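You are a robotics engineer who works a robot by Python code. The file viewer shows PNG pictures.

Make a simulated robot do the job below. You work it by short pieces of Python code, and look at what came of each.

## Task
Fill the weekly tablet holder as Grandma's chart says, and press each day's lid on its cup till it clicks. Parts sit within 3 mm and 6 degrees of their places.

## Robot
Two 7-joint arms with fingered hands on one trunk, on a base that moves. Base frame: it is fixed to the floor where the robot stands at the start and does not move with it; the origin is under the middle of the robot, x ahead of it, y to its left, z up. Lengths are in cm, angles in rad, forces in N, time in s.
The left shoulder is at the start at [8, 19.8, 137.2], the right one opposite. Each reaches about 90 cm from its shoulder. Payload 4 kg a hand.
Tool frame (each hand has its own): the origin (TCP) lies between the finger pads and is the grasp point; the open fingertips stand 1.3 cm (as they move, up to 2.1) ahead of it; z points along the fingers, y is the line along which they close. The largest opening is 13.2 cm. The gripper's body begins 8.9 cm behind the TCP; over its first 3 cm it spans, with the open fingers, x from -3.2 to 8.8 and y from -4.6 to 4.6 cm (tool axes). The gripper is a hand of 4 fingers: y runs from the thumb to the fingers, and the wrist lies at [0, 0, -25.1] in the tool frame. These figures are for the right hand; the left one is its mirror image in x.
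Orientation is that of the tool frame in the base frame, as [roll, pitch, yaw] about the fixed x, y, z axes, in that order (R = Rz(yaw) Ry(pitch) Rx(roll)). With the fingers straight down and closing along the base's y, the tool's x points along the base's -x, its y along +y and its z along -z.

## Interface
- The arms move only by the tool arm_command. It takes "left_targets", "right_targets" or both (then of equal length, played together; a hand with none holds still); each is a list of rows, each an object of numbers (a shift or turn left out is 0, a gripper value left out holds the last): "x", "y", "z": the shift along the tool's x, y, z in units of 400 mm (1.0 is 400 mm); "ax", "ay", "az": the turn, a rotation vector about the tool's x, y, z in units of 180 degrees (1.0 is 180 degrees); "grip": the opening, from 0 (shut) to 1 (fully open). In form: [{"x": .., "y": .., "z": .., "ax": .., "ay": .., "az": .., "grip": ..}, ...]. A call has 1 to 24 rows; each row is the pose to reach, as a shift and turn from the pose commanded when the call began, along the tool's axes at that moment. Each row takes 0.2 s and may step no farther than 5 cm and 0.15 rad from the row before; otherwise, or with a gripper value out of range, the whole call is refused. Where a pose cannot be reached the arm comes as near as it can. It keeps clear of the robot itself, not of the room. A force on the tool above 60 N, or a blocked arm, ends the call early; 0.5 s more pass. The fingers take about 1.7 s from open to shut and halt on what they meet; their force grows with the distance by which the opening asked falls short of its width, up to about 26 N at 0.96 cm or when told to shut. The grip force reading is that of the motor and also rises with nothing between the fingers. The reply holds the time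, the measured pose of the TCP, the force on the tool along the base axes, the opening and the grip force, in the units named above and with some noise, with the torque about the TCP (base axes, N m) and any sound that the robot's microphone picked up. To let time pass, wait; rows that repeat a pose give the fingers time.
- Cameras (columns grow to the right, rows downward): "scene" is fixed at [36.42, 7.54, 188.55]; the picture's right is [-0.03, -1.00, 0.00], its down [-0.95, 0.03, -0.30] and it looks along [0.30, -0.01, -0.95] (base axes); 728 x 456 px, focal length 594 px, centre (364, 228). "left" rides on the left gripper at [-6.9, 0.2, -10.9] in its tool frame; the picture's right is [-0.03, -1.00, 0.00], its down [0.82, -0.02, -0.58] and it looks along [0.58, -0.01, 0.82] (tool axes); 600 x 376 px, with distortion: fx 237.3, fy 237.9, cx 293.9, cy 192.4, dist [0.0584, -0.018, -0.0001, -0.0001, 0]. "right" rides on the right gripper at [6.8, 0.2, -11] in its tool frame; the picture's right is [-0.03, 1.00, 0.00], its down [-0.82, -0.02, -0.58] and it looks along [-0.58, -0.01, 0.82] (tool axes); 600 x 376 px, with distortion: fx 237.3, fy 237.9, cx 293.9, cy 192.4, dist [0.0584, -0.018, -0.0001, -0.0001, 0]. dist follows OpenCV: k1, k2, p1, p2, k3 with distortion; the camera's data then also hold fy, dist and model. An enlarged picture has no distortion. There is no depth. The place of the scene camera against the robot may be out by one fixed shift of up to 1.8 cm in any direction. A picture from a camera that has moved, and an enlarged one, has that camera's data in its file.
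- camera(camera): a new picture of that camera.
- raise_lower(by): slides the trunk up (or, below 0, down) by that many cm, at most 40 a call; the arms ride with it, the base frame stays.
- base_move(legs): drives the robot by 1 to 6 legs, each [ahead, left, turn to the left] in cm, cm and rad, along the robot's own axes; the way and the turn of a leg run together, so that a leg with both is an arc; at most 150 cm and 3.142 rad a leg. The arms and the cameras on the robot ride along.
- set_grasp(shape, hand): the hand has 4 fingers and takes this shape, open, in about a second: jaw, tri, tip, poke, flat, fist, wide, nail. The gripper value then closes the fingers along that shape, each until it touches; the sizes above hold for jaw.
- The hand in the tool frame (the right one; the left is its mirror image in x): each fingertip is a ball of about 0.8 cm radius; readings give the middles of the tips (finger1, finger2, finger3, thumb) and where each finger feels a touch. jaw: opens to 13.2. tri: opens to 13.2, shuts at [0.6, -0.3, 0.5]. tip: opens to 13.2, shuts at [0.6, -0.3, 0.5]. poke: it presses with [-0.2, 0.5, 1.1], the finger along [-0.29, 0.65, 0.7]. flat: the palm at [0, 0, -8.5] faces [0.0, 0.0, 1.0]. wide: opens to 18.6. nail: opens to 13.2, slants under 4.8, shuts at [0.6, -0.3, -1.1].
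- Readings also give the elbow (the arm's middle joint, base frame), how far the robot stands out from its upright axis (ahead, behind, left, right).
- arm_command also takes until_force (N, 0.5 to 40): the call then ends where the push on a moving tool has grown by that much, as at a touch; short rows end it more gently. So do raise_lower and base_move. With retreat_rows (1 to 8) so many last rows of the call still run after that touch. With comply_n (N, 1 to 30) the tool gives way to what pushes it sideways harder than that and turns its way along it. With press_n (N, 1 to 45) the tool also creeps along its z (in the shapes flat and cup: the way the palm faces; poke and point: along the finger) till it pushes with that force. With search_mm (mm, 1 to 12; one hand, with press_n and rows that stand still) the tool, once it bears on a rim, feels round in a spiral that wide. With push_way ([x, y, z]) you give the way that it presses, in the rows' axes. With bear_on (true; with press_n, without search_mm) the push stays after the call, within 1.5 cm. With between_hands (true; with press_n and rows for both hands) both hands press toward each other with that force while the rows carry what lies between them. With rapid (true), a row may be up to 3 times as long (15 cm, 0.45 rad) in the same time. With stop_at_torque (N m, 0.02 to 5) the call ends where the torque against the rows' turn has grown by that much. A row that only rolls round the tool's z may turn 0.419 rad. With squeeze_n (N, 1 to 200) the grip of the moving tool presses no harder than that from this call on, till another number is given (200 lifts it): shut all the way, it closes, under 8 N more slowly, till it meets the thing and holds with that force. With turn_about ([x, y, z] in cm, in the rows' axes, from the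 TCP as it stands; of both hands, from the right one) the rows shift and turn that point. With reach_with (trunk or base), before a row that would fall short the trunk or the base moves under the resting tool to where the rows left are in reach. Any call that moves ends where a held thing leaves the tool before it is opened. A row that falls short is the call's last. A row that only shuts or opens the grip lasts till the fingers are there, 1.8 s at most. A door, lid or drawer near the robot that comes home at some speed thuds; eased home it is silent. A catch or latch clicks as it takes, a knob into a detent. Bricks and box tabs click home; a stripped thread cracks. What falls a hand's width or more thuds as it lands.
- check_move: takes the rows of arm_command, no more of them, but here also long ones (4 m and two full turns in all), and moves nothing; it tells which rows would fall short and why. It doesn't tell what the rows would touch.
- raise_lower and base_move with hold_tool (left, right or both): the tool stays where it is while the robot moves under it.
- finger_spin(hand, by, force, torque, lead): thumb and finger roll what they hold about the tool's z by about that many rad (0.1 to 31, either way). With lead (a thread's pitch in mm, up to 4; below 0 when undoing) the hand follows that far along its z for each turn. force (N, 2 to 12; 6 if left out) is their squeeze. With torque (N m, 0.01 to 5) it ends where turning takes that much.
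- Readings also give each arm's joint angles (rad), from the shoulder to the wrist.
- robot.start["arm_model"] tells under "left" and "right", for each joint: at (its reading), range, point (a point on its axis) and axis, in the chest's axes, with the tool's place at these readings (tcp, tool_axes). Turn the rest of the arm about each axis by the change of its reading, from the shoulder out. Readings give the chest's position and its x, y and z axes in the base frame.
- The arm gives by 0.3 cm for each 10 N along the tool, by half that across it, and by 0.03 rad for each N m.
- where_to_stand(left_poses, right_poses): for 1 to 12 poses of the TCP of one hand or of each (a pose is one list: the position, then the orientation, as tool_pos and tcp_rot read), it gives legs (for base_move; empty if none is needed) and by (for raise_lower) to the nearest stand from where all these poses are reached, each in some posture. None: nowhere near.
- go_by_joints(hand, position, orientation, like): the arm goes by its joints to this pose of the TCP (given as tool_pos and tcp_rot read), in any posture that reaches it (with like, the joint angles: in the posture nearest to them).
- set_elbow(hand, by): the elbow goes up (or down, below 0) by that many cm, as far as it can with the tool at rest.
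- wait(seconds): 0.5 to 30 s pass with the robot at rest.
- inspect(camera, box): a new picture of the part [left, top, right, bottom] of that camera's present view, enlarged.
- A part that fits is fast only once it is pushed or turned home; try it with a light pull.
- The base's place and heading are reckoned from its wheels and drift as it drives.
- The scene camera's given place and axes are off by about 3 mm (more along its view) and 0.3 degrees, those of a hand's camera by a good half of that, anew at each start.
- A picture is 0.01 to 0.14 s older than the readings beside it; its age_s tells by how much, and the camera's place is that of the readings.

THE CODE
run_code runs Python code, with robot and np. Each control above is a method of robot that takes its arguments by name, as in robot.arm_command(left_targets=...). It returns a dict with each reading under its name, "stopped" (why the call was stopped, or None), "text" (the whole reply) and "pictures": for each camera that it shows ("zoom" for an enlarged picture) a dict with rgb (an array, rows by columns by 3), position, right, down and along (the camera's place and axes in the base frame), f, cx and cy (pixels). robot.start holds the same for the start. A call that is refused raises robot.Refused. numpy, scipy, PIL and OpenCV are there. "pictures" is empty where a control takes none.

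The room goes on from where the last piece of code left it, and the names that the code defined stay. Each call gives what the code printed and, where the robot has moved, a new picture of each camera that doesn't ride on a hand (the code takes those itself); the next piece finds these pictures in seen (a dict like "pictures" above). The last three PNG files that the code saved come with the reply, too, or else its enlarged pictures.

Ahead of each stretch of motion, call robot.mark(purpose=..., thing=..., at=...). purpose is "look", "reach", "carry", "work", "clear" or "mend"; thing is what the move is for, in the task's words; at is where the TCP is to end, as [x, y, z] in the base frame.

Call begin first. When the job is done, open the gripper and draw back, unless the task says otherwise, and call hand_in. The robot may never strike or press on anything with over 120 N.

Request:
begin()

```text
The code runs in /workdir/runs/start0.
clock: 0.0
left_tool_pos: [47.87, 11.55, 98.62]
left_tcp_rot: [3.141, 0.0, 3.141]
left_wrist_force: [-0.3, 0.3, -0.4]
left_torque: [-0.01, 0.01, 0.01]
left_grip_width: 13.21
left_finger_force: 0.1
left_shape: jaw
left_fingertips: [[-1.82, 7.38, 0.47], [1.82, 7.44, 0.48], [1.78, -7.41, 0.51], [-1.77, -7.44, 0.54]]
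left_joint angles: [-0.204, -0.202, 1.079, 1.182, 1.859, 2.848, -2.651]
left_elbow: [19.74, 17.27, 112.48]
right_tool_pos: [38.94, -24.43, 98.62]
right_tcp_rot: [-3.142, 0.001, 3.142]
right_wrist_force: [0.6, 0.0, -0.5]
right_torque: [-0.02, 0.0, 0.01]
right_grip_width: 13.17
right_finger_force: 0.0
right_shape: jaw
right_fingertips: [[1.79, 7.37, 0.52], [-1.81, 7.36, 0.54], [-1.74, -7.45, 0.45], [1.79, -7.39, 0.48]]
right_joint angles: [0.152, -0.672, 1.307, 1.424, 1.847, 2.861, 0.126]
right_elbow: [10.57, -19.82, 112.87]
trunk travel left (down, up): [-78.2, 5.8]
robot x, y, heading: [-0.32, 0.03, 0.004]
stands out: [57.3, 27.5, 27.8, 32.7]
chest position: [0.25, -0.12, 137.19]
chest axes: [[1.0, 0.0, -0.0016], [0.0, 1.0, 0.0003], [0.0016, -0.0003, 1.0]]
at 0 s; pictures: scene
```

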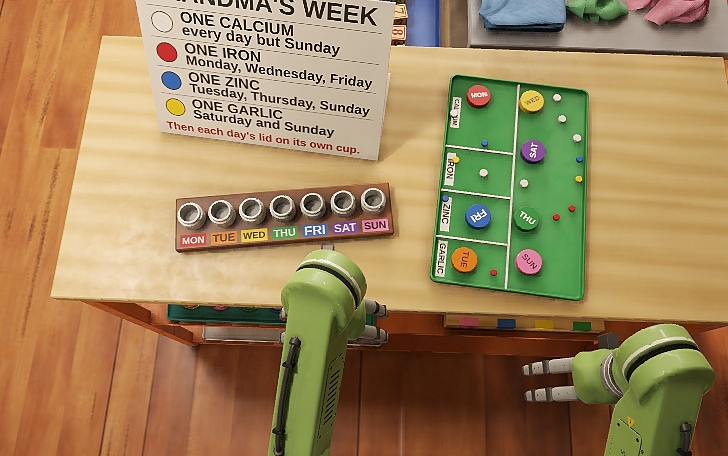

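```python
from PIL import Image
import numpy as np, json
print(robot.start.keys())
print({k:v for k,v in robot.start['pictures']['scene'].items() if k!='rgb'})
print(robot.start['arm_model'])
def save(p,name): Image.fromarray(np.asarray(p['rgb']).astype(np.uint8)).save(name)
Z={}
for n,b in dict(chart=[130,0,410,175],holder=[165,150,405,300],tray=[370,65,745-17,310]).items():
    r=robot.inspect(camera='scene',box=b); Z[n]=r['pictures']['zoom']; save(Z[n],n+'.png')
    print({k:v for k,v in Z[n].items() if k!='rgb'},Z[n]['rgb'].shape)
```

```text
dict_keys(['stopped', 'text', 'clock', 'left_tool_pos', 'left_tcp_rot', 'left_wrist_force', 'left_torque', 'left_grip_width', 'left_finger_force', 'left_shape', 'left_fingertips', 'left_joint angles', 'left_elbow', 'right_tool_pos', 'right_tcp_rot', 'right_wrist_force', 'right_torque', 'right_grip_width', 'right_finger_force', 'right_shape', 'right_fingertips', 'right_joint angles', 'right_elbow', 'trunk travel left (down, up)', 'robot x, y, heading', 'stands out', 'chest position', 'chest axes', 'pictures', 'arm_model'])
{'position': array([ 36.42,   7.54, 188.55]), 'right': array([-0.0262, -0.9997,  0.    ]), 'down': array([-0.9534,  0.025 , -0.3008]), 'along': array([ 0.3007, -0.0079, -0.9537]), 'f': 594.5, 'cx': 364.0, 'cy': 228.0, 'age_s': 0.097}
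{'left': {'at': [-0.20351, -0.20263, 1.07931, 1.18159, 1.85843, 2.8475, -2.65063], 'range': [[-1.8675, 1.8675], [-1.15192, 2.16421], [-0.45379, 1.65806], [0.03491, 2.56563], [-2.86234, 2.86234], [-2.86234, 2.86234], [-3.00197, 3.00197]], 'point': [[7.77, 19.79, 10.03], [7.78, 19.79, 0.02], [4.5, 20.47, -16.43], [19.41, 17.39, -24.39], [29.51, 15.31, -22.98], [47.44, 11.61, -13.23], [47.46, 11.61, -20.23]], 'axis': [[-0.0016, 0.0003, 1.0], [-0.2021, -0.9794, 0.0], [-0.2021, -0.9794, 0.0], [-0.2021, -0.9794, 0.0], [-0.8646, 0.1784, -0.4698], [-0.7648, 0.4087, 0.4981], [-0.0026, 0.0004, 1.0]], 'slides': [False, False, False, False, False, False, False], 'tcp': [47.51, 11.6, -38.37], 'tool_axes': [[-1.0, 0.0003, -0.0026], [0.0003, 1.0, -0.0004], [0.0026, -0.0004, -1.0]]}, 'right': {'at': [0.15115, -0.67178, 1.30795, 1.42489, 1.84708, 2.86007, 0.12497], 'range': [[-1.8675, 1.8675], [-1.15192, 2.16421], [-0.45379, 1.65806], [0.03491, 2.56563], [-2.86234, 2.86234], [-2.86234, 2.86234], [-3.00197, 3.00197]], 'point': [[7.77, -19.71, 10.04], [7.78, -19.71, 0.03], [-2.53, -18.14, -13.13], [10.22, -20.09, -24.48], [20.41, -21.64, -23.04], [38.49, -24.39, -13.24], [38.5, -24.39, -20.24]], 'axis': [[0.0016, -0.0003, -1.0], [-0.1506, -0.9886, 0.0], [-0.1506, -0.9886, 0.0], [-0.1506, -0.9886, 0.0], [0.8714, -0.1327, 0.4723], [0.8604, 0.1078, -0.4981], [0.0024, -0.0003, -1.0]], 'slides': [False, False, False, False, False, False, False], 'tcp': [38.55, -24.4, -38.38], 'tool_axes': [[-1.0, 0.0, -0.0024], [0.0, 1.0, -0.0003], [0.0024, -0.0003, -1.0]]}}
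{'position': array([ 36.42,   7.54, 188.55]), 'right': array([-0.0262, -0.9997,  0.    ]), 'down': array([-0.9534,  0.025 , -0.3008]), 'along': array([ 0.3007, -0.0079, -0.9537]), 'f': 1545.7, 'cx': 608.4, 'cy': 592.8, 'age_s': 0.097} (456, 728, 3)
{'position': array([ 36.42,   7.54, 188.55]), 'right': array([-0.0262, -0.9997,  0.    ]), 'down': array([-0.9534,  0.025 , -0.3008]), 'along': array([ 0.3007, -0.0079, -0.9537]), 'f': 1803.3, 'cx': 603.6, 'cy': 237.1, 'age_s': 0.097} (456, 728, 3)
{'position': array([ 36.42,   7.54, 188.55]), 'right': array([-0.0262, -0.9997,  0.    ]), 'down': array([-0.9534,  0.025 , -0.3008]), 'along': array([ 0.3007, -0.0079, -0.9537]), 'f': 1106.5, 'cx': 50.5, 'cy': 303.4, 'age_s': 0.097} (456, 728, 3)
at 0 s; pictures: chart.png, holder.png, tray.png
```

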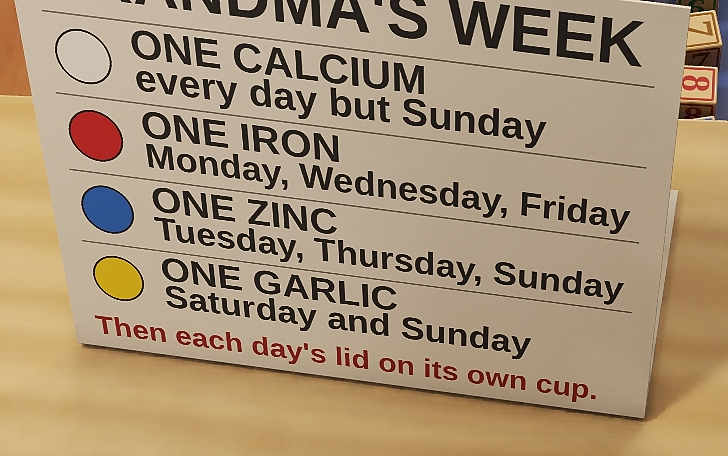

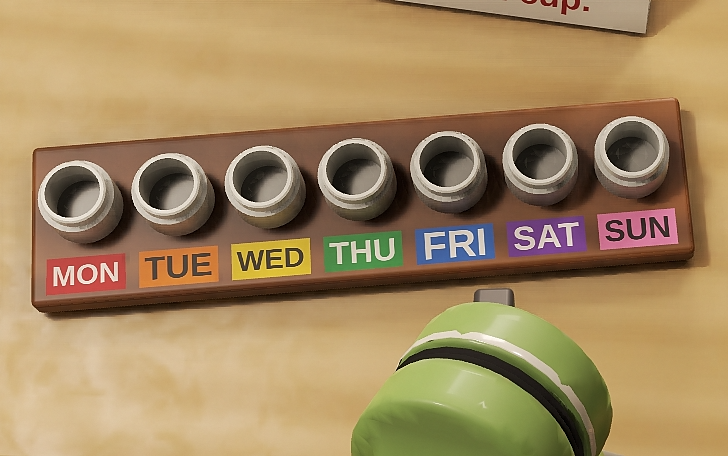

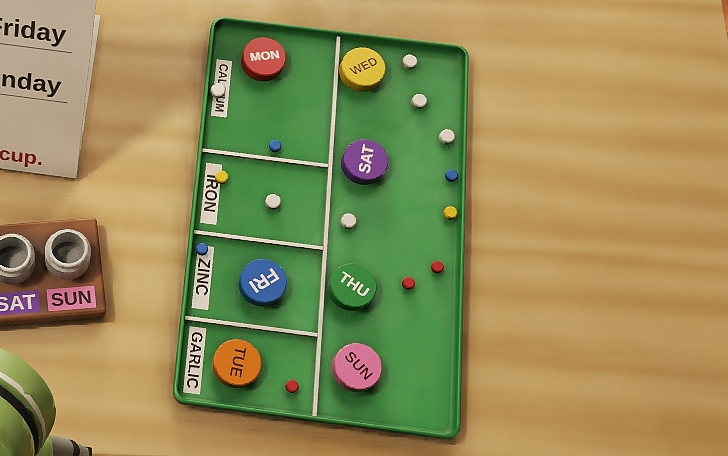

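```python
H={}
for n in ['left','right']:
    r=robot.camera(camera=n); H[n]=r['pictures'][n]; save(H[n],n+'.png')
    print({k:v for k,v in H[n].items() if k!='rgb'})
r=robot.inspect(camera='scene',box=[170,170,295,255]); Z['h1']=r['pictures']['zoom']; save(Z['h1'],'h1.png')
```

```text
{'position': array([ 54.74,  11.57, 109.67]), 'right': array([ 0.0261, -0.9997, -0.0011]), 'down': array([-0.8163, -0.0219,  0.5773]), 'along': array([-0.5771, -0.0141, -0.8166]), 'f': 237.3, 'cx': 293.9, 'cy': 192.4, 'fy': 237.9, 'dist': array([ 0.0584, -0.018 , -0.0001, -0.0001,  0.    ]), 'model': 'radial', 'age_s': 0.043}
{'position': array([ 32.09, -24.32, 109.68]), 'right': array([ 2.630e-02,  9.997e-01, -6.000e-04]), 'down': array([ 0.8172, -0.0212,  0.5759]), 'along': array([ 0.5757, -0.0156, -0.8175]), 'f': 237.3, 'cx': 293.9, 'cy': 192.4, 'fy': 237.9, 'dist': array([ 0.0584, -0.018 , -0.0001, -0.0001,  0.    ]), 'model': 'radial', 'age_s': 0.037}
at 0 s; pictures: left.png, right.png, h1.png
```

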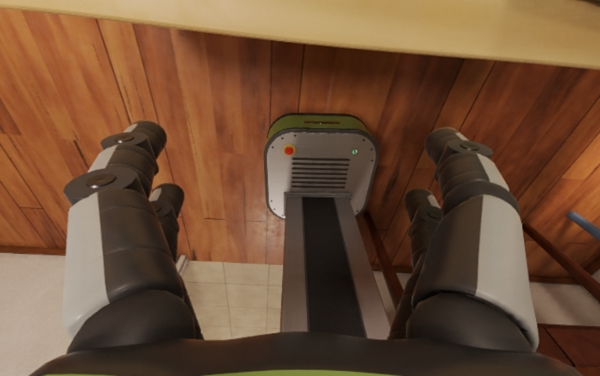

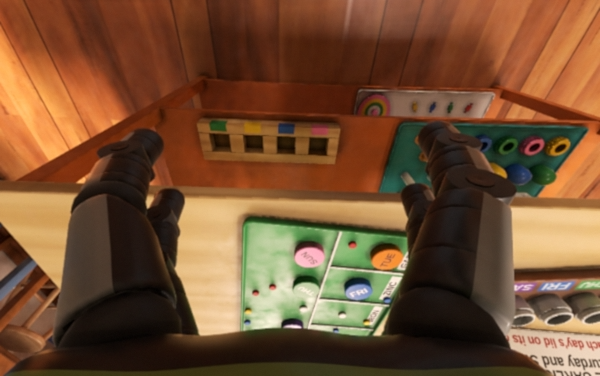

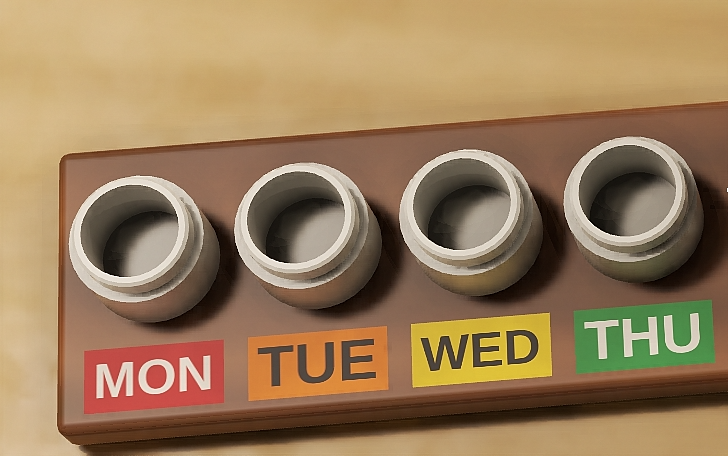

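```python
for n,b in dict(t1=[435,70,595,170],t2=[430,140,590,240],t3=[425,205,585,305]).items():
    r=robot.inspect(camera='scene',box=b); Z[n]=r['pictures']['zoom']; save(Z[n],n+'.png')
    print({k:v for k,v in Z[n].items() if k in('f','cx','cy')})
```

```text
{'f': 2704.9, 'cx': -323.0, 'cy': 719.4}
{'f': 2704.9, 'cx': -300.3, 'cy': 400.9}
{'f': 2704.9, 'cx': -277.5, 'cy': 105.2}
at 0 s; pictures: t1.png, t2.png, t3.png
```

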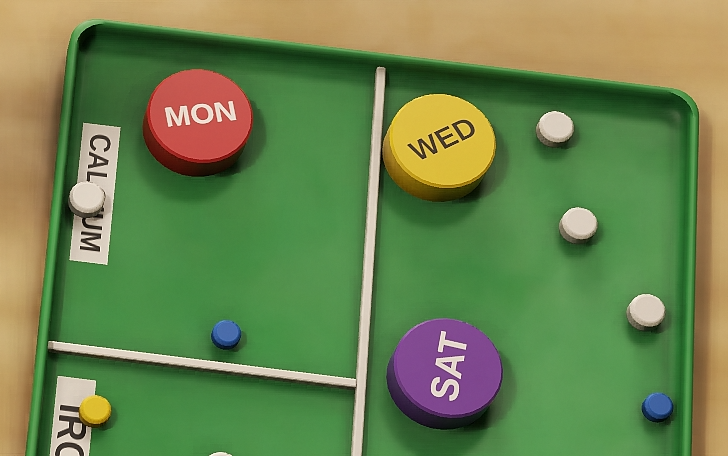

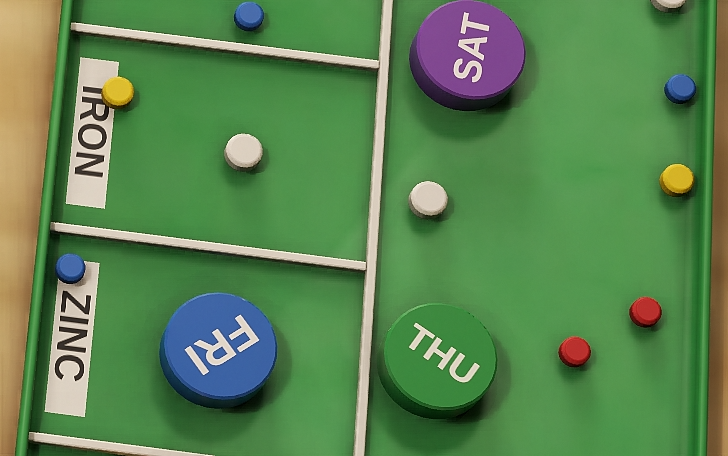

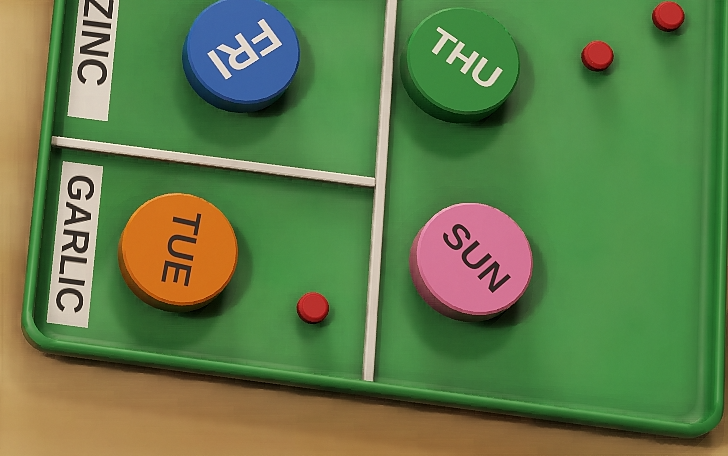

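```python
r=robot.inspect(camera='right',box=[235,205,415,335]); Z['r1']=r['pictures']['zoom']; save(Z['r1'],'r1.png')
print({k:v for k,v in Z['r1'].items() if k!='rgb'})
r=robot.inspect(camera='right',box=[480,255,600,345]); Z['r2']=r['pictures']['zoom']; save(Z['r2'],'r2.png')
print({k:v for k,v in Z['r2'].items() if k!='rgb'})
r=robot.inspect(camera='scene',box=[275,165,400,250]); Z['h2']=r['pictures']['zoom']; save(Z['h2'],'h2.png')
```

```text
{'position': array([ 32.09, -24.32, 109.68]), 'right': array([ 2.630e-02,  9.997e-01, -6.000e-04]), 'down': array([ 0.8172, -0.0212,  0.5759]), 'along': array([ 0.5757, -0.0156, -0.8175]), 'f': 702.4, 'cx': 210.0, 'cy': -36.9, 'age_s': 0.037}
{'position': array([ 32.09, -24.32, 109.68]), 'right': array([ 2.630e-02,  9.997e-01, -6.000e-04]), 'down': array([ 0.8172, -0.0212,  0.5759]), 'along': array([ 0.5757, -0.0156, -0.8175]), 'f': 1028.8, 'cx': -689.7, 'cy': -258.7, 'age_s': 0.037}
at 0 s; pictures: r1.png, r2.png, h2.png
```

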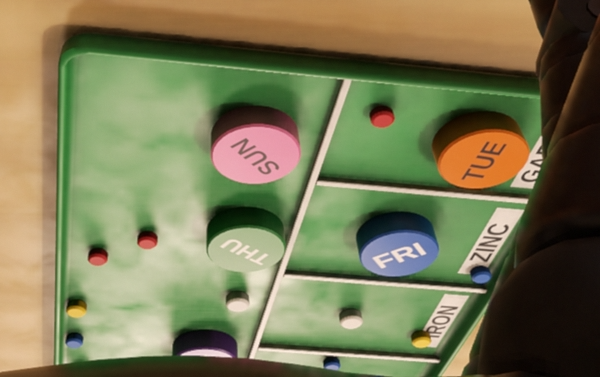

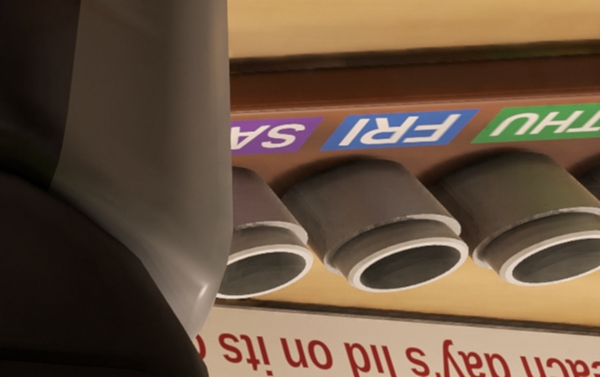

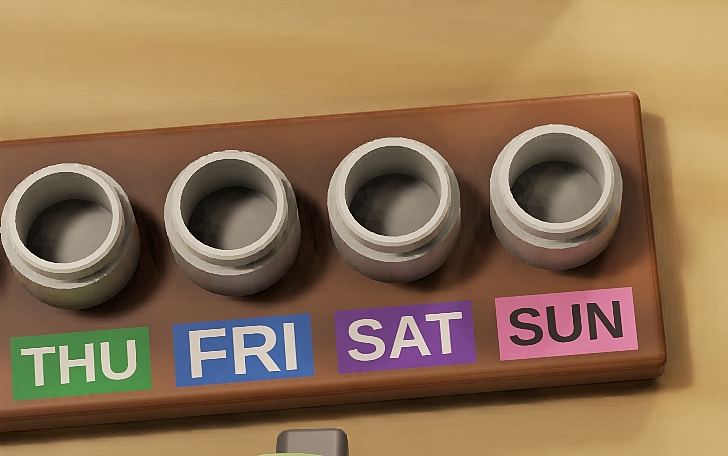

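```python
import cv2
def ray(p,u,v):
    if 'dist' in p and p.get('dist') is not None:
        K=np.array([[p['f'],0,p['cx']],[0,p['fy'],p['cy']],[0,0,1]])
        xy=cv2.undistortPoints(np.array([[[u,v]]],float),K,np.array(p['dist']))[0,0]
    else: xy=[(u-p['cx'])/p['f'],(v-p['cy'])/p['f']]
    d=p['along']+xy[0]*p['right']+xy[1]*p['down']
    return np.array(p['position'],float),d/np.linalg.norm(d)
def onz(p,u,v,z):
    o,d=ray(p,u,v); return o+d*(z-o[2])/d[2]
def tri(*obs):
    A=np.zeros((3,3));b=np.zeros(3);rs=[]
    for p,u,v in obs:
        o,d=ray(p,u,v);M=np.eye(3)-np.outer(d,d);A+=M;b+=M@o;rs.append((o,M))
    x=np.linalg.solve(A,b);return x,[np.linalg.norm(M@(x-o)) for o,M in rs]
def proj(p,X):
    X=np.atleast_2d(X)-p['position']; z=X@p['along'];x=X@p['right']/z;y=X@p['down']/z
    if p.get('dist') is not None:
        k=p['dist'];r2=x*x+y*y;s=1+k[0]*r2+k[1]*r2*r2
        return np.stack([p['cx']+p['f']*x*s,p['cy']+p['fy']*y*s],1)
    return np.stack([p['cx']+p['f']*x,p['cy']+p['f']*y],1)
np.set_printoptions(precision=2,suppress=True,linewidth=160)
for n,a,b in [('red1',('t3',313,306),('r1',382,118)),('red2',('t3',598,54),('r1',147,241)),('red3',('t3',669,15),('r1',97,258)),
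  ('yel',('t2',677,178),('r1',77,310)),('blue',('t2',681,87),('r1',74,341)),('wh',('t2',428,197),('r1',238,302)),('wh',('t2',244,150),('r1',351,320)),
  ('yel',('t2',118,90),('r1',422,340)),('blue',('t2',70,266),('r1',481,275)),('SUN',('t3',474,259),('r1',256,154)),('TUE',('t3',179,249),('r1',483,160)),('FRI',('t3',242,50),('r1',399,252)),
  ('cupFRI',('h2',231,201),('r2',408,265))]:
    print(n,*tri((Z[a[0]],)+a[1:],(Z[b[0]],)+b[1:]))
```

```text
red1 [ 60.24 -16.23  84.34] [np.float64(0.2065408424810002), np.float64(0.2065408424809922)]
red2 [ 70.56 -29.08  84.33] [np.float64(0.12399061609594418), np.float64(0.12399061609593838)]
red3 [ 72.14 -32.25  84.39] [np.float64(0.2017616353768157), np.float64(0.2017616353768154)]
yel [ 77.84 -34.24  84.57] [np.float64(0.2134633115238896), np.float64(0.2134633115239022)]
blue [ 81.94 -34.99  84.55] [np.float64(0.23338810842030816), np.float64(0.23338810842030333)]
wh [ 77.25 -23.64  84.57] [np.float64(0.027201144112958455), np.float64(0.027201144112961095)]
wh [ 79.42 -16.1   84.77] [np.float64(0.062158945931131006), np.float64(0.062158945931140644)]
yel [ 82.19 -10.99  84.82] [np.float64(0.14294679315345654), np.float64(0.1429467931534544)]
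blue [74.42 -8.43 84.73] [np.float64(0.20403507002746815), np.float64(0.20403507002745877)]
SUN [ 61.9  -22.72  85.06] [np.float64(0.044587428536731186), np.float64(0.04458742853674692)]
TUE [ 62.38 -10.91  85.45] [np.float64(0.22670130819713682), np.float64(0.22670130819713252)]
FRI [ 70.67 -14.17  85.37] [np.float64(0.12520241268364374), np.float64(0.1252024126836587)]
cupFRI [72.29 16.   89.29] [np.float64(0.4994874875533782), np.float64(0.49948748755337985)]
at 0 s; pictures: none, as the robot has not moved
```

```python
T0={'w1':('t1',556,126),'w2':('t1',579,222),'w3':('t1',647,310),'w4':('t1',87,196),'w5':('t2',244,150),'w6':('t2',428,197),
'b1':('t1',226,332),'b2':('t2',681,87),'b3':('t2',70,266),'y1':('t2',118,90),'y2':('t2',677,178),'r1':('t3',313,306),'r2':('t3',598,54),'r3':('t3',669,15)}
L0={'MON':('t1',200,116),'WED':('t1',441,140),'SAT':('t1',447,367),'FRI':('t3',242,50),'THU':('t3',463,60),'TUE':('t3',179,249),'SUN':('t3',474,259)}
C0={'MON':('h1',131,231),'TUE':('h1',299,218),'WED':('h1',467,204),'THU':('h1',634,191),'FRI':('h2',231,201),'SAT':('h2',396,188),'SUN':('h2',560,175)}
for D,z in((T0,84.5),(L0,85.3),(C0,89)):
    for k,(n,u,v) in D.items(): print(k,onz(Z[n],u,v,z))
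S0=robot.start['pictures']['scene']
for n,u,v,z in [('tray',452,75,84.5),('tray',590,90,84.5),('tray',584,300,84.5),('tray',430,282,84.5),('tbl',52,298,83.3),('tbl',728,322,83.3),('tbl',102,37,83.3),('chart',160,133,83.3),('chart',378,160,83.3),('chart',389,74,83.3),('hold',176,199,85),('hold',389,183,85),('hold',394,234,85),('hold',176,250,85)]:
    print(n,onz(S0,u,v,z))
# shelf edge
for z in (10,20,30,40): print(z,onz(S0,400,349,z),onz(H['right'],300,82,z),onz(H['right'],300,112,z))
print(tri((S0,445,327),(H['right'],341,122)))
print(tri((S0,605,332),(H['right'],198,120)))
```

```text
w1 [ 95.18 -32.11  84.5 ]
w2 [ 90.54 -32.52  84.5 ]
w3 [ 86.33 -34.87  84.5 ]
w4 [ 92.33 -11.55  84.5 ]
w5 [ 79.56 -16.22  84.5 ]
w6 [ 77.27 -23.64  84.5 ]
b1 [ 85.77 -16.96  84.5 ]
b2 [ 81.93 -34.76  84.5 ]
b3 [74.62 -8.64 84.5 ]
y1 [ 82.41 -11.18  84.5 ]
y2 [ 77.84 -34.03  84.5 ]
r1 [ 60.32 -16.37  84.5 ]
r2 [ 70.47 -28.89  84.5 ]
r3 [ 72.07 -31.99  84.5 ]
MON [ 95.62 -16.54  85.3 ]
WED [ 94.19 -26.78  85.3 ]
SAT [ 83.55 -25.85  85.3 ]
FRI [ 70.76 -14.3   85.3 ]
THU [ 70.1  -23.15  85.3 ]
TUE [ 62.57 -11.12  85.3 ]
SUN [ 61.86 -22.69  85.3 ]
MON [71.39 37.6  89.  ]
TUE [71.7  32.08 89.  ]
WED [72.05 26.54 89.  ]
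THU [72.36 21.03 89.  ]
FRI [72.81 15.72 89.  ]
SAT [73.13 10.24 89.  ]
SUN [73.45  4.78 89.  ]
tray [100.8  -11.73  84.5 ]
tray [ 96.7  -38.81  84.5 ]
tray [ 54.87 -31.85  84.5 ]
tray [58.82 -4.83 84.5 ]
tbl [57.93 62.84 83.3 ]
tbl [ 50.5  -57.22  83.3 ]
tbl [112.38  59.69  83.3 ]
chart [90.12 46.03 83.3 ]
chart [83.26  3.61 83.3 ]
chart [102.11   0.76  83.3 ]
hold [75.62 41.4  85.  ]
hold [77.77  1.77 85.  ]
hold [67.78  1.25 85.  ]
hold [65.8  40.72 85.  ]
10 [54.9 -3.6 10. ] [ 50.66 -22.52  10.  ] [ 61.87 -22.64  10.  ]
20 [53.87 -2.98 20.  ] [ 48.8 -22.7  20. ] [ 58.88 -22.81  20.  ]
30 [52.83 -2.36 30.  ] [ 46.93 -22.88  30.  ] [ 55.89 -22.98  30.  ]
40 [51.8  -1.73 40.  ] [ 45.07 -23.06  40.  ] [ 52.9  -23.14  40.  ]
(array([ 55.65, -12.19,  43.67]), [np.float64(0.8598484990464004), np.float64(0.8598484990464055)])
(array([ 54.64, -52.98,  39.84]), [np.float64(0.09973267390884606), np.float64(0.09973267390884051)])
at 0 s; pictures: none, as the robot has not moved
```

```python
r=robot.inspect(camera='left',box=[230,95,410,235]); Z['lb']=r['pictures']['zoom']; save(Z['lb'],'lb.png')
r=robot.inspect(camera='right',box=[130,40,430,230]); Z['rs']=r['pictures']['zoom']; save(Z['rs'],'rs.png')
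r=robot.inspect(camera='scene',box=[380,270,700,400]); Z['ss']=r['pictures']['zoom']; save(Z['ss'],'ss.png')
down=[np.pi,0,np.pi]
P=[[95.2,-32.1,84.5],[95.6,-16.5,85],[60.3,-16.4,84.5],[71.4,37.6,90],[73.4,4.8,90]]
print(robot.where_to_stand(right_poses=[p+down for p in P])['text'])
print(robot.where_to_stand(right_poses=[p+down for p in P[:3]])['text'])
print(robot.where_to_stand(right_poses=[p+down for p in P[:3]+P[4:]])['text'])
```

```text
legs: [[22.5, -7.5, 0.0], [0.0, 0.0, 1.047]]
by: -10.0
legs: [[22.5, -15.0, 0.0], [0.0, 0.0, 1.047]]
by: -10.0
legs: [[22.5, -15.0, 0.0], [0.0, 0.0, 1.047]]
by: -10.0
at 0 s; pictures: scene, lb.png, rs.png, ss.png
```

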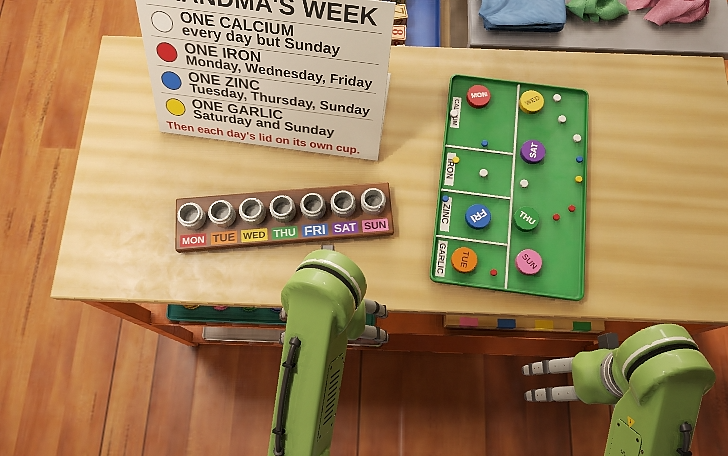

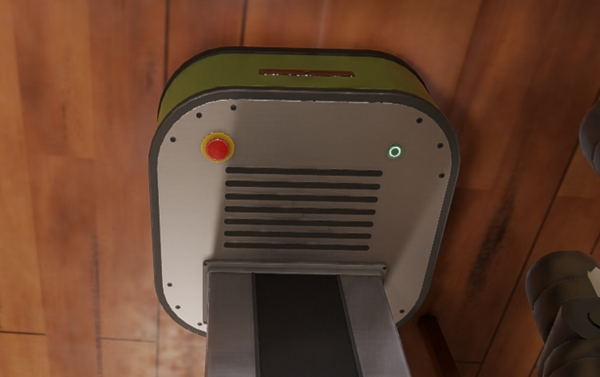

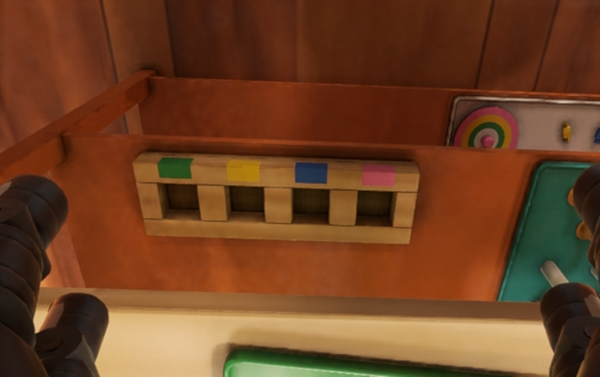

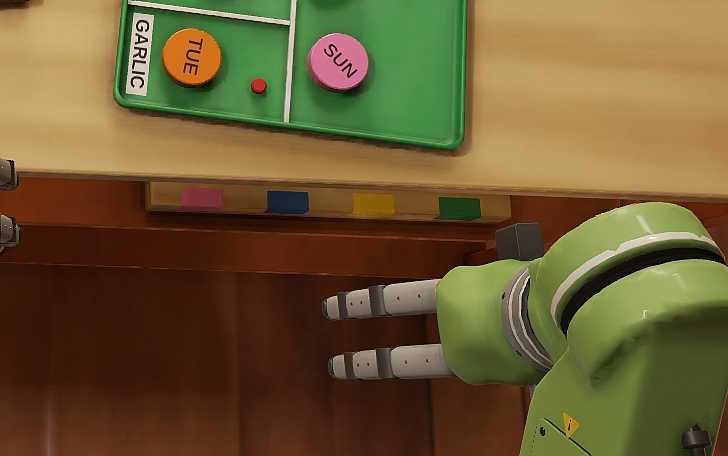

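```python
for z in (0,3,6): print('low',z,onz(Z['lb'],300,47,z),onz(Z['lb'],205,52,z),onz(Z['lb'],400,58,z))
for z in (20,24,28,32):
    print('top',z,[onz(Z['lb'],u,v,z)[:2] for u,v in[(300,89),(200,90),(165,112),(149,160),(158,290),(460,160),(442,113),(405,93),(190,333)]])
# table edge and shelves
for z in (5,10,15,20): print('shelf low',z,onz(Z['ss'],300,274,z),onz(Z['rs'],300,81,z),onz(Z['rs'],152,75,z))
for z in (35,40,45): print('shelf up',z,onz(Z['ss'],300,233,z),onz(Z['rs'],300,143,z),onz(Z['rs'],66,135,z))
for z in (80,83,84): print('top',z,onz(Z['ss'],300,183,z),onz(Z['rs'],300,320,z),onz(Z['rs'],300,296,z))
print(tri((Z['ss'],181,205),(Z['rs'],394,168)),tri((Z['ss'],480,217),(Z['rs'],160,158)))
```

```text
low 0 [21.79 -0.85  0.  ] [20.53 15.16  0.  ] [ 20.39 -18.04   0.  ]
low 3 [22.69 -0.51  3.  ] [21.47 15.06  3.  ] [ 21.33 -17.23   3.  ]
low 6 [23.6  -0.17  6.  ] [22.4  14.96  6.  ] [ 22.27 -16.42   6.  ]
top 20 [array([21.85,  0.89]), array([21.32, 15.2 ]), array([17.86, 20.33]), array([10.04, 23.04]), array([-15.15,  22.64]), array([ 11.31, -24.6 ]), array([ 18.79, -20.22]), array([ 21.66, -14.25]), array([-25.06,  17.12])]
top 24 [array([23.32,  1.36]), array([22.81, 15.04]), array([19.51, 19.94]), array([12.04, 22.53]), array([-12.04,  22.15]), array([ 13.25, -22.99]), array([ 20.39, -18.8 ]), array([ 23.13, -13.1 ]), array([-21.5 ,  16.87])]
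top 28 [array([24.78,  1.84]), array([24.3 , 14.88]), array([21.15, 19.55]), array([14.03, 22.01]), array([-8.92, 21.65]), array([ 15.19, -21.38]), array([ 21.99, -17.38]), array([ 24.61, -11.95]), array([-17.94,  16.63])]
top 32 [array([26.25,  2.32]), array([25.79, 14.72]), array([22.8 , 19.16]), array([16.03, 21.5 ]), array([-5.8 , 21.16]), array([ 17.13, -19.76]), array([ 23.6 , -15.96]), array([ 26.08, -10.8 ]), array([-14.38,  16.38])]
shelf low 5 [ 52.68 -37.75   5.  ] [ 51.41 -30.23   5.  ] [ 49.53 -59.83   5.  ]
shelf low 10 [ 52.23 -36.52  10.  ] [ 50.49 -29.95  10.  ] [ 48.69 -58.14  10.  ]
shelf low 15 [ 51.79 -35.29  15.  ] [ 49.57 -29.67  15.  ] [ 47.86 -56.44  15.  ]
shelf low 20 [ 51.35 -34.05  20.  ] [ 48.64 -29.39  20.  ] [ 47.03 -54.74  20.  ]
shelf up 35 [ 54.54 -30.81  35.  ] [ 54.73 -29.05  35.  ] [ 52.58 -64.82  35.  ]
shelf up 40 [ 53.95 -29.56  40.  ] [ 53.21 -28.74  40.  ] [ 51.2  -62.11  40.  ]
shelf up 45 [ 53.36 -28.31  45.  ] [ 51.7  -28.42  45.  ] [ 49.83 -59.4   45.  ]
top 80 [ 53.21 -19.97  80.  ] [ 54.76 -27.    80.  ] [ 52.49 -26.87  80.  ]
top 83 [ 52.74 -19.21  83.  ] [ 52.47 -26.73  83.  ] [ 50.43 -26.61  83.  ]
top 84 [ 52.59 -18.96  84.  ] [ 51.7  -26.64  84.  ] [ 49.74 -26.52  84.  ]
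(array([ 56.3 , -15.83,  44.  ]), [np.float64(0.5637461869079072), np.float64(0.5637461869078864)]) (array([ 55.36, -49.97,  38.49]), [np.float64(0.001665649823667325), np.float64(0.001665649823659176)])
at 0 s; pictures: none, as the robot has not moved
```

```python
from scipy.spatial.transform import Rotation as Rot
from scipy.optimize import least_squares
AM=robot.start['arm_model']
def fk(q,hand='right',pts=False):
    m=AM[hand];R=np.eye(3);t=np.zeros(3);out=[]
    for i in range(7):
        a=np.array(m['axis'][i]);a/=np.linalg.norm(a);p=np.array(m['point'][i])
        out.append(R@p+t)
        Ri=Rot.from_rotvec(a*(q[i]-m['at'][i])).as_matrix()
        t=t+R@(p-Ri@p);R=R@Ri
    P=R@np.array(m['tcp'])+t;M=R@np.array(m['tool_axes']).T
    return (P,M,out) if pts else (P,M)
def Rz(a): return Rot.from_euler('z',a).as_matrix()
def Rdown(yawdeg): return Rz(np.radians(yawdeg))@np.diag([-1.,1,-1])
lo,hi=np.array(AM['right']['range']).T
def ik(P,M,q0):
    def f(q):
        p,m=fk(q);return np.r_[p-P,20*Rot.from_matrix(m@M.T).as_rotvec(),0.05*(q-q0)]
    s=least_squares(f,np.clip(q0,lo+1e-3,hi-1e-3),bounds=(lo,hi));return s.x,np.linalg.norm(s.fun[:6])
tg={'w1':([95.2,-32.1,84.3],80),'w1up':([95.2,-32.1,93],80),'MONlid':([95.6,-16.5,85],90),'r1':([60.3,-16.4,84.3],80),'TUElid':([62.6,-11.1,85],90),'b2':([82,-35,84.3],80),'MON':([71.4,37.6,89.5],90),'MONup':([71.4,37.6,93],90),'SUN':([73.4,4.8,89.5],90)}
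q00=np.array(AM['right']['at'])
for bx,by,th,dz in[(23,-5,60,-10),(23,-3,50,-12),(23,0,40,-15)]:
    Rb=Rz(np.radians(th));c=np.array([bx,by,137.2+dz])
    print('stand',bx,by,th,dz,'shoulder',c+Rb@[7.78,-19.7,0],'left tcp',c+Rb@[47.5,11.6,-38.4],'right tcp',c+Rb@[38.55,-24.4,-38.4])
    for k,(p,y) in tg.items():
        q,e=ik(Rb.T@(np.array(p)-c),Rb.T@Rdown(y),q00)
        pts=fk(q,pts=True)[2]
        print('  ',k,round(e,2),q,'elbow',c+Rb@pts[3],'reach',round(np.linalg.norm(pts[5]-pts[1]),1))
```

```text
stand 23 -5 60 -10 shoulder [ 43.95  -8.11 127.2 ] left tcp [36.7  41.94 88.8 ] right tcp [63.41 16.19 88.8 ]
   w1 0.0 [ 1.49  0.58  0.52  0.61  2.42  2.11 -0.99] elbow [ 67.39 -19.07 108.83] reach 59.3
   w1up 0.0 [ 1.49  0.58  0.72  0.57  2.23  2.4  -1.18] elbow [ 67.89 -19.3  112.31] reach 57.3
   MONlid 0.0 [ 1.21  0.32  0.76  0.73  2.32  2.27 -0.98] elbow [ 65.48 -11.6  106.56] reach 55.0
   r1 0.0 [ 1.52 -1.15  1.15  1.89  2.23  2.4  -1.21] elbow [ 33.43  -2.71 103.57] reach 25.5
   TUElid 0.0 [ 1.21 -1.15  1.18  1.86  2.2   2.44 -1.1 ] elbow [ 32.94  -6.3  103.72] reach 25.5
   b2 0.0 [ 1.66  0.    1.02  0.82  2.28  2.34 -1.31] elbow [ 57.23 -17.46 104.7 ] reach 49.9
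   MON 0.0 [0.02 0.41 0.7  0.81 2.17 2.48 0.06] elbow [ 56.01  11.95 107.62] reach 54.8
   MONup 0.0 [ 0.02  0.42  0.78  0.78  2.06  2.62 -0.05] elbow [ 56.27  12.38 109.24] reach 54.1
   SUN 0.0 [ 0.63 -0.74  1.51  1.23  2.03  2.66 -0.7 ] elbow [ 46.61  -6.94 105.25] reach 34.5
stand 23 -3 50 -12 shoulder [ 43.09  -9.7  125.2 ] left tcp [44.65 40.84 86.8 ] right tcp [66.47 10.85 86.8 ]
   w1 0.0 [ 1.28  0.58  0.56  0.61  2.38  2.18 -1.  ] elbow [ 67.03 -19.98 107.52] reach 58.9
   w1up 0.0 [ 1.28  0.6   0.76  0.55  2.19  2.46 -1.18] elbow [ 67.66 -20.25 111.43] reach 57.2
   MONlid 0.0 [ 1.    0.35  0.78  0.71  2.28  2.32 -0.99] elbow [ 65.47 -12.59 105.59] reach 55.0
   r1 0.0 [ 1.25 -1.15  1.18  1.92  2.13  2.53 -1.21] elbow [ 32.61  -5.57 101.69] reach 24.3
   TUElid 0.0 [ 0.95 -1.15  1.25  1.86  2.11  2.56 -1.1 ] elbow [ 33.05  -8.95 102.02] reach 24.7
   b2 0.0 [ 1.45 -0.01  1.09  0.81  2.23  2.4  -1.31] elbow [ 56.73 -18.54 103.59] reach 49.0
   MON 0.0 [-0.16  0.52  0.65  0.75  2.17  2.49  0.06] elbow [ 56.08  11.96 107.45] reach 56.1
   MONup 0.0 [-0.16  0.54  0.72  0.72  2.06  2.63 -0.05] elbow [ 56.33  12.38 109.15] reach 55.6
   SUN 0.0 [ 0.43 -0.71  1.6   1.12  1.99  2.71 -0.71] elbow [ 47.16  -7.76 104.76] reach 35.2
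stand 23 0 40 -15 shoulder [ 41.62 -10.09 122.2 ] left tcp [51.93 39.42 83.8 ] right tcp [68.22  6.09 83.8 ]
   w1 0.0 [ 1.09  0.66  0.54  0.58  2.34  2.24 -1.02] elbow [ 66.92 -20.48 106.43] reach 59.3
   w1up 0.0 [ 1.09  0.71  0.73  0.49  2.16  2.5  -1.2 ] elbow [ 67.61 -20.76 110.81] reach 58.1
   MONlid 0.0 [ 0.82  0.44  0.78  0.66  2.24  2.39 -1.02] elbow [ 65.6  -12.94 104.56] reach 55.7
   r1 0.0 [ 1.02 -1.15  1.3   1.88  1.96  2.73 -1.33] elbow [32.84 -7.09 99.3 ] reach 23.5
   TUElid 0.0 [ 0.75 -1.15  1.38  1.8   1.95  2.75 -1.24] elbow [33.68 -9.69 99.86] reach 24.2
   b2 0.0 [ 1.25  0.04  1.15  0.74  2.17  2.48 -1.35] elbow [ 56.55 -19.28 102.43] reach 49.1
   MON 0.0 [-0.31  0.6   0.65  0.71  2.11  2.56 -0.02] elbow [ 55.73  12.46 106.5 ] reach 56.7
   MONup 0.0 [-0.31  0.63  0.72  0.66  2.    2.69 -0.12] elbow [ 55.97  12.85 108.47] reach 56.4
   SUN 0.21 [ 0.26 -0.63  1.66  1.04  1.84  2.86 -0.86] elbow [ 47.43  -7.38 103.09] reach 35.8
at 0 s; pictures: none, as the robot has not moved
```

```python
print('chair leg',onz(Z['lb'],428,318,0))
th=np.radians(55)-0.004
D=np.array([21.5+0.32,-4.5-0.03])
A=np.array([[np.sin(th),-(1-np.cos(th))],[1-np.cos(th),np.sin(th)]])/th
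al=np.linalg.solve(A,Rz(-0.004)[:2,:2]@D);print(al)
robot.mark(purpose='reach',thing='calcium tablet in the tray',at=[79.5,-16.2,84.5])
r=robot.base_move(legs=[[float(al[0]),float(al[1]),float(th)]]);print(r['text'])
last=r
p=robot.camera(camera='right')['pictures']['right'];H['a']=p;save(p,'a.png')
```

```text
chair leg [-37.   -34.51   0.  ]
[ 17.91 -14.68]
clock: 3.0
left_tool_pos: [39.7, 40.89, 98.66]
left_tcp_rot: [-3.141, 0.001, -2.182]
left_wrist_force: [-0.2, -0.6, 0.1]
left_torque: [0.03, -0.01, 0.0]
left_grip_width: 13.21
left_finger_force: 0.1
left_shape: jaw
left_fingertips: [[-1.82, 7.38, 0.47], [1.82, 7.44, 0.48], [1.78, -7.41, 0.51], [-1.77, -7.44, 0.54]]
left_joint angles: [-0.204, -0.204, 1.082, 1.18, 1.857, 2.848, -2.651]
left_elbow: [18.74, 21.03, 112.88]
right_tool_pos: [63.96, 12.74, 98.68]
right_tcp_rot: [3.141, 0.001, -2.184]
right_wrist_force: [-0.1, 0.3, 0.8]
right_torque: [-0.01, -0.01, 0.03]
right_grip_width: 13.17
right_finger_force: 0.1
right_shape: jaw
right_fingertips: [[1.79, 7.37, 0.52], [-1.81, 7.36, 0.54], [-1.74, -7.45, 0.45], [1.79, -7.39, 0.48]]
right_joint angles: [0.152, -0.672, 1.309, 1.424, 1.847, 2.861, 0.124]
right_elbow: [44.16, -7.54, 112.8]
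trunk travel left (down, up): [-78.2, 5.8]
robot x, y, heading: [22.01, -4.74, 0.959]
stands out: [57.2, 27.5, 27.8, 32.7]
chest position: [21.75, -4.7, 137.15]
chest axes: [[0.5748, 0.8183, -0.0005], [-0.8183, 0.5748, 0.0001], [0.0004, 0.0003, 1.0]]
at 3 s; pictures: scene, a.png
```

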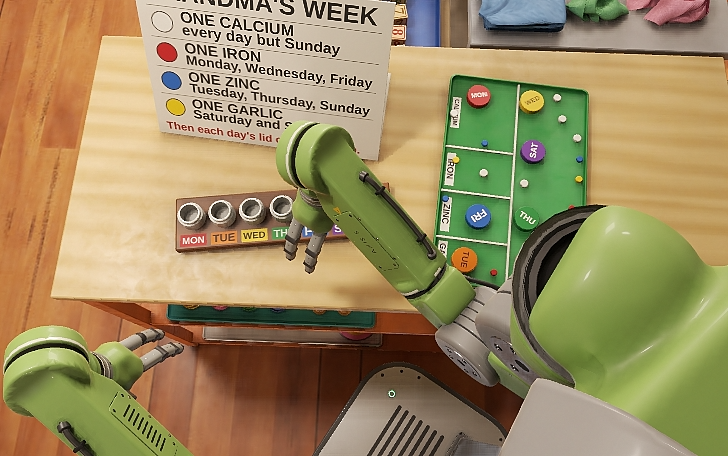

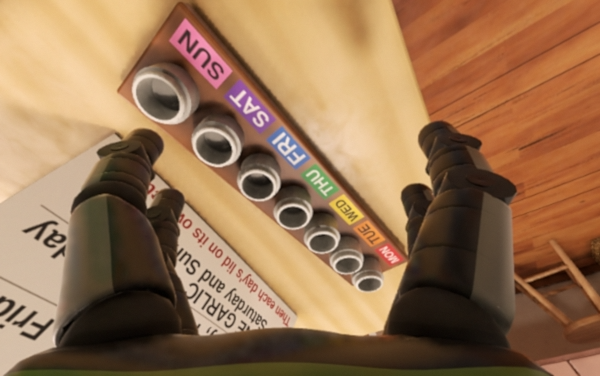

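```python
for n,b in dict(a1=[110,45,290,175],a2=[220,140,400,300]).items():
    r=robot.inspect(camera='right',box=b); Z[n]=r['pictures']['zoom']; save(Z[n],n+'.png')
    print({k:v for k,v in Z[n].items() if k!='rgb'})
```

```text
{'position': array([ 59.91,   7.31, 109.8 ]), 'right': array([-0.8,  0.6,  0. ]), 'down': array([0.49, 0.66, 0.58]), 'along': array([ 0.34,  0.46, -0.82]), 'f': 701.6, 'cx': 570.0, 'cy': 426.3, 'age_s': 0.038}
{'position': array([ 59.91,   7.31, 109.8 ]), 'right': array([-0.8,  0.6,  0. ]), 'down': array([0.49, 0.66, 0.58]), 'along': array([ 0.34,  0.46, -0.82]), 'f': 564.5, 'cx': 262.5, 'cy': 123.9, 'age_s': 0.038}
at 3 s; pictures: a1.png, a2.png
```

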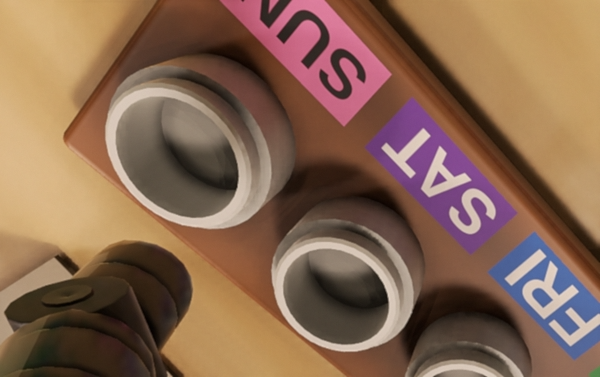

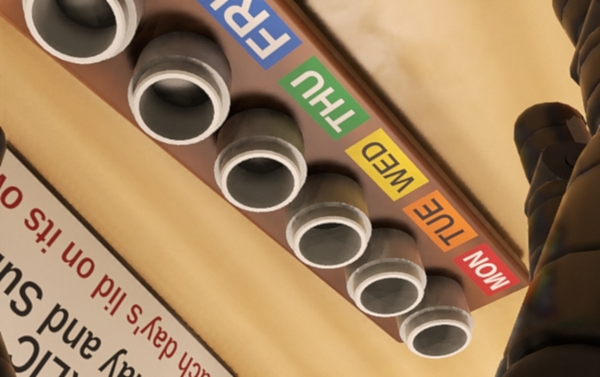

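```python
from scipy.ndimage import map_coordinates,gaussian_filter1d
def samp(p,X,img=None):
    uv=proj(p,X.reshape(-1,3));im=np.asarray(p['rgb'],float) if img is None else img
    if im.ndim==2: im=im[...,None]
    o=np.stack([map_coordinates(im[...,c],[uv[:,1]-0.5,uv[:,0]-0.5],order=1,cval=np.nan) for c in range(im.shape[2])],-1)
    return o.reshape(X.shape[:-1]+(im.shape[2],))
def circfit(p,c,r0,sign=1,dr=0.25,angs=None,img=None,it=3):
    c=np.array(c,float);r=r0
    if angs is None: angs=np.linspace(0,2*np.pi,72,endpoint=False)
    for k in range(it):
        rs=np.linspace(r-dr,r+dr,61)
        d=np.stack([np.cos(angs),np.sin(angs),0*angs],1)
        X=c+rs[None,:,None]*d[:,None,:]
        v=samp(p,X,img)
        ok=~np.isnan(v).any((1,2));v=np.nan_to_num(v)
        g=gaussian_filter1d(v,2,axis=1,order=1)
        g=sign*g.mean(-1) if sign else np.linalg.norm(g,axis=-1)
        j=g.argmax(1);pts=X[np.arange(len(angs)),j][ok][:,:2]
        s=least_squares(lambda x:np.linalg.norm(pts-x[:2],axis=1)-x[2],[c[0],c[1],r],loss='soft_l1',f_scale=0.02)
        c[:2]=s.x[:2];r=s.x[2];dr=max(dr*0.6,0.1)
    return c,r,np.median(np.abs(s.fun))
days=['MON','TUE','WED','THU','FRI','SAT','SUN']
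CS={}
for k,(n,u,v) in C0.items():
    c,rr,e=circfit(Z[n],onz(Z[n],u,v,89),1.55);CS[k]=c;print(k,c,round(rr,3),round(e,3))
print('pitch',np.linalg.norm(CS['MON']-CS['SUN'])/6)
CA={'SUN':('a1',177,157),'SAT':('a1',336,297),'FRI':('a2',175,110),'THU':('a2',260,183),'WED':('a2',330,243),'TUE':('a2',389,295),'MON':('a2',440,338)}
for z in (88.5,89,89.5):
    cc={}
    for k,(n,u,v) in CA.items():
        c,rr,e=circfit(Z[n],onz(Z[n],u,v,z),1.55);cc[k]=c;print(k,c,round(rr,3),round(e,3))
    print('pitch',np.linalg.norm(cc['MON']-cc['SUN'])/6)
```

```text
MON [71.4  37.64 89.  ] 1.61 0.004
TUE [71.73 32.18 89.  ] 1.61 0.007
WED [72.06 26.71 89.  ] 1.611 0.004
THU [72.38 21.25 89.  ] 1.609 0.005
FRI [72.7  15.79 89.  ] 1.609 0.004
SAT [73.03 10.34 89.  ] 1.605 0.004
SUN [73.35  4.89 89.  ] 1.606 0.004
pitch 5.469008108082555
SUN [72.38  4.86 88.5 ] 1.71 0.004
SAT [71.96 10.66 88.5 ] 1.706 0.004
FRI [71.52 16.45 88.5 ] 1.696 0.005
THU [71.11 22.24 88.5 ] 1.686 0.006
WED [70.69 28.02 88.5 ] 1.689 0.006
TUE [70.26 33.79 88.5 ] 1.685 0.01
MON [69.83 39.55 88.5 ] 1.678 0.011
pitch 5.796664864228603
SUN [72.09  4.92 89.  ] 1.67 0.004
SAT [71.67 10.58 89.  ] 1.666 0.004
FRI [71.25 16.23 89.  ] 1.656 0.004
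THU [70.84 21.89 89.  ] 1.646 0.006
WED [70.43 27.53 89.  ] 1.649 0.006
TUE [70.02 33.17 89.  ] 1.646 0.009
MON [69.6  38.79 89.  ] 1.639 0.011
pitch 5.6607036832849635
SUN [71.79  4.98 89.5 ] 1.63 0.004
SAT [71.39 10.5  89.5 ] 1.626 0.004
FRI [70.98 16.02 89.5 ] 1.617 0.005
THU [70.58 21.54 89.5 ] 1.607 0.006
WED [70.18 27.05 89.5 ] 1.61 0.007
TUE [69.77 32.55 89.5 ] 1.606 0.009
MON [69.37 38.03 89.5 ] 1.6 0.011
pitch 5.524600499419123
at 3 s; pictures: none, as the robot has not moved
```

```python
robot.mark(purpose='reach',thing='calcium tablet in the tray',at=[78,-16.4,85])
r=robot.set_grasp(shape='nail',hand='right');last=r
print({k:v for k,v in r.items() if k.startswith('right')})
p=robot.camera(camera='right')['pictures']['right'];save(p,'a.png')
```

```text
{'right_tool_pos': [64.05, 12.86, 98.67], 'right_tcp_rot': [3.141, -0.001, -2.184], 'right_wrist_force': [-0.7, -0.4, 0.0], 'right_torque': [0.02, 0.0, 0.02], 'right_grip_width': 13.17, 'right_finger_force': 0.0, 'right_shape': 'nail', 'right_fingertips': [[1.79, 7.37, 0.52], [-1.81, 7.36, 0.54], [-1.74, -7.45, 0.45], [1.79, -7.39, 0.48]], 'right_joint angles': [0.15, -0.67, 1.309, 1.422, 1.847, 2.861, 0.126], 'right_elbow': [44.21, -8.02, 112.74]}
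at 4 s; pictures: scene, a.png
```

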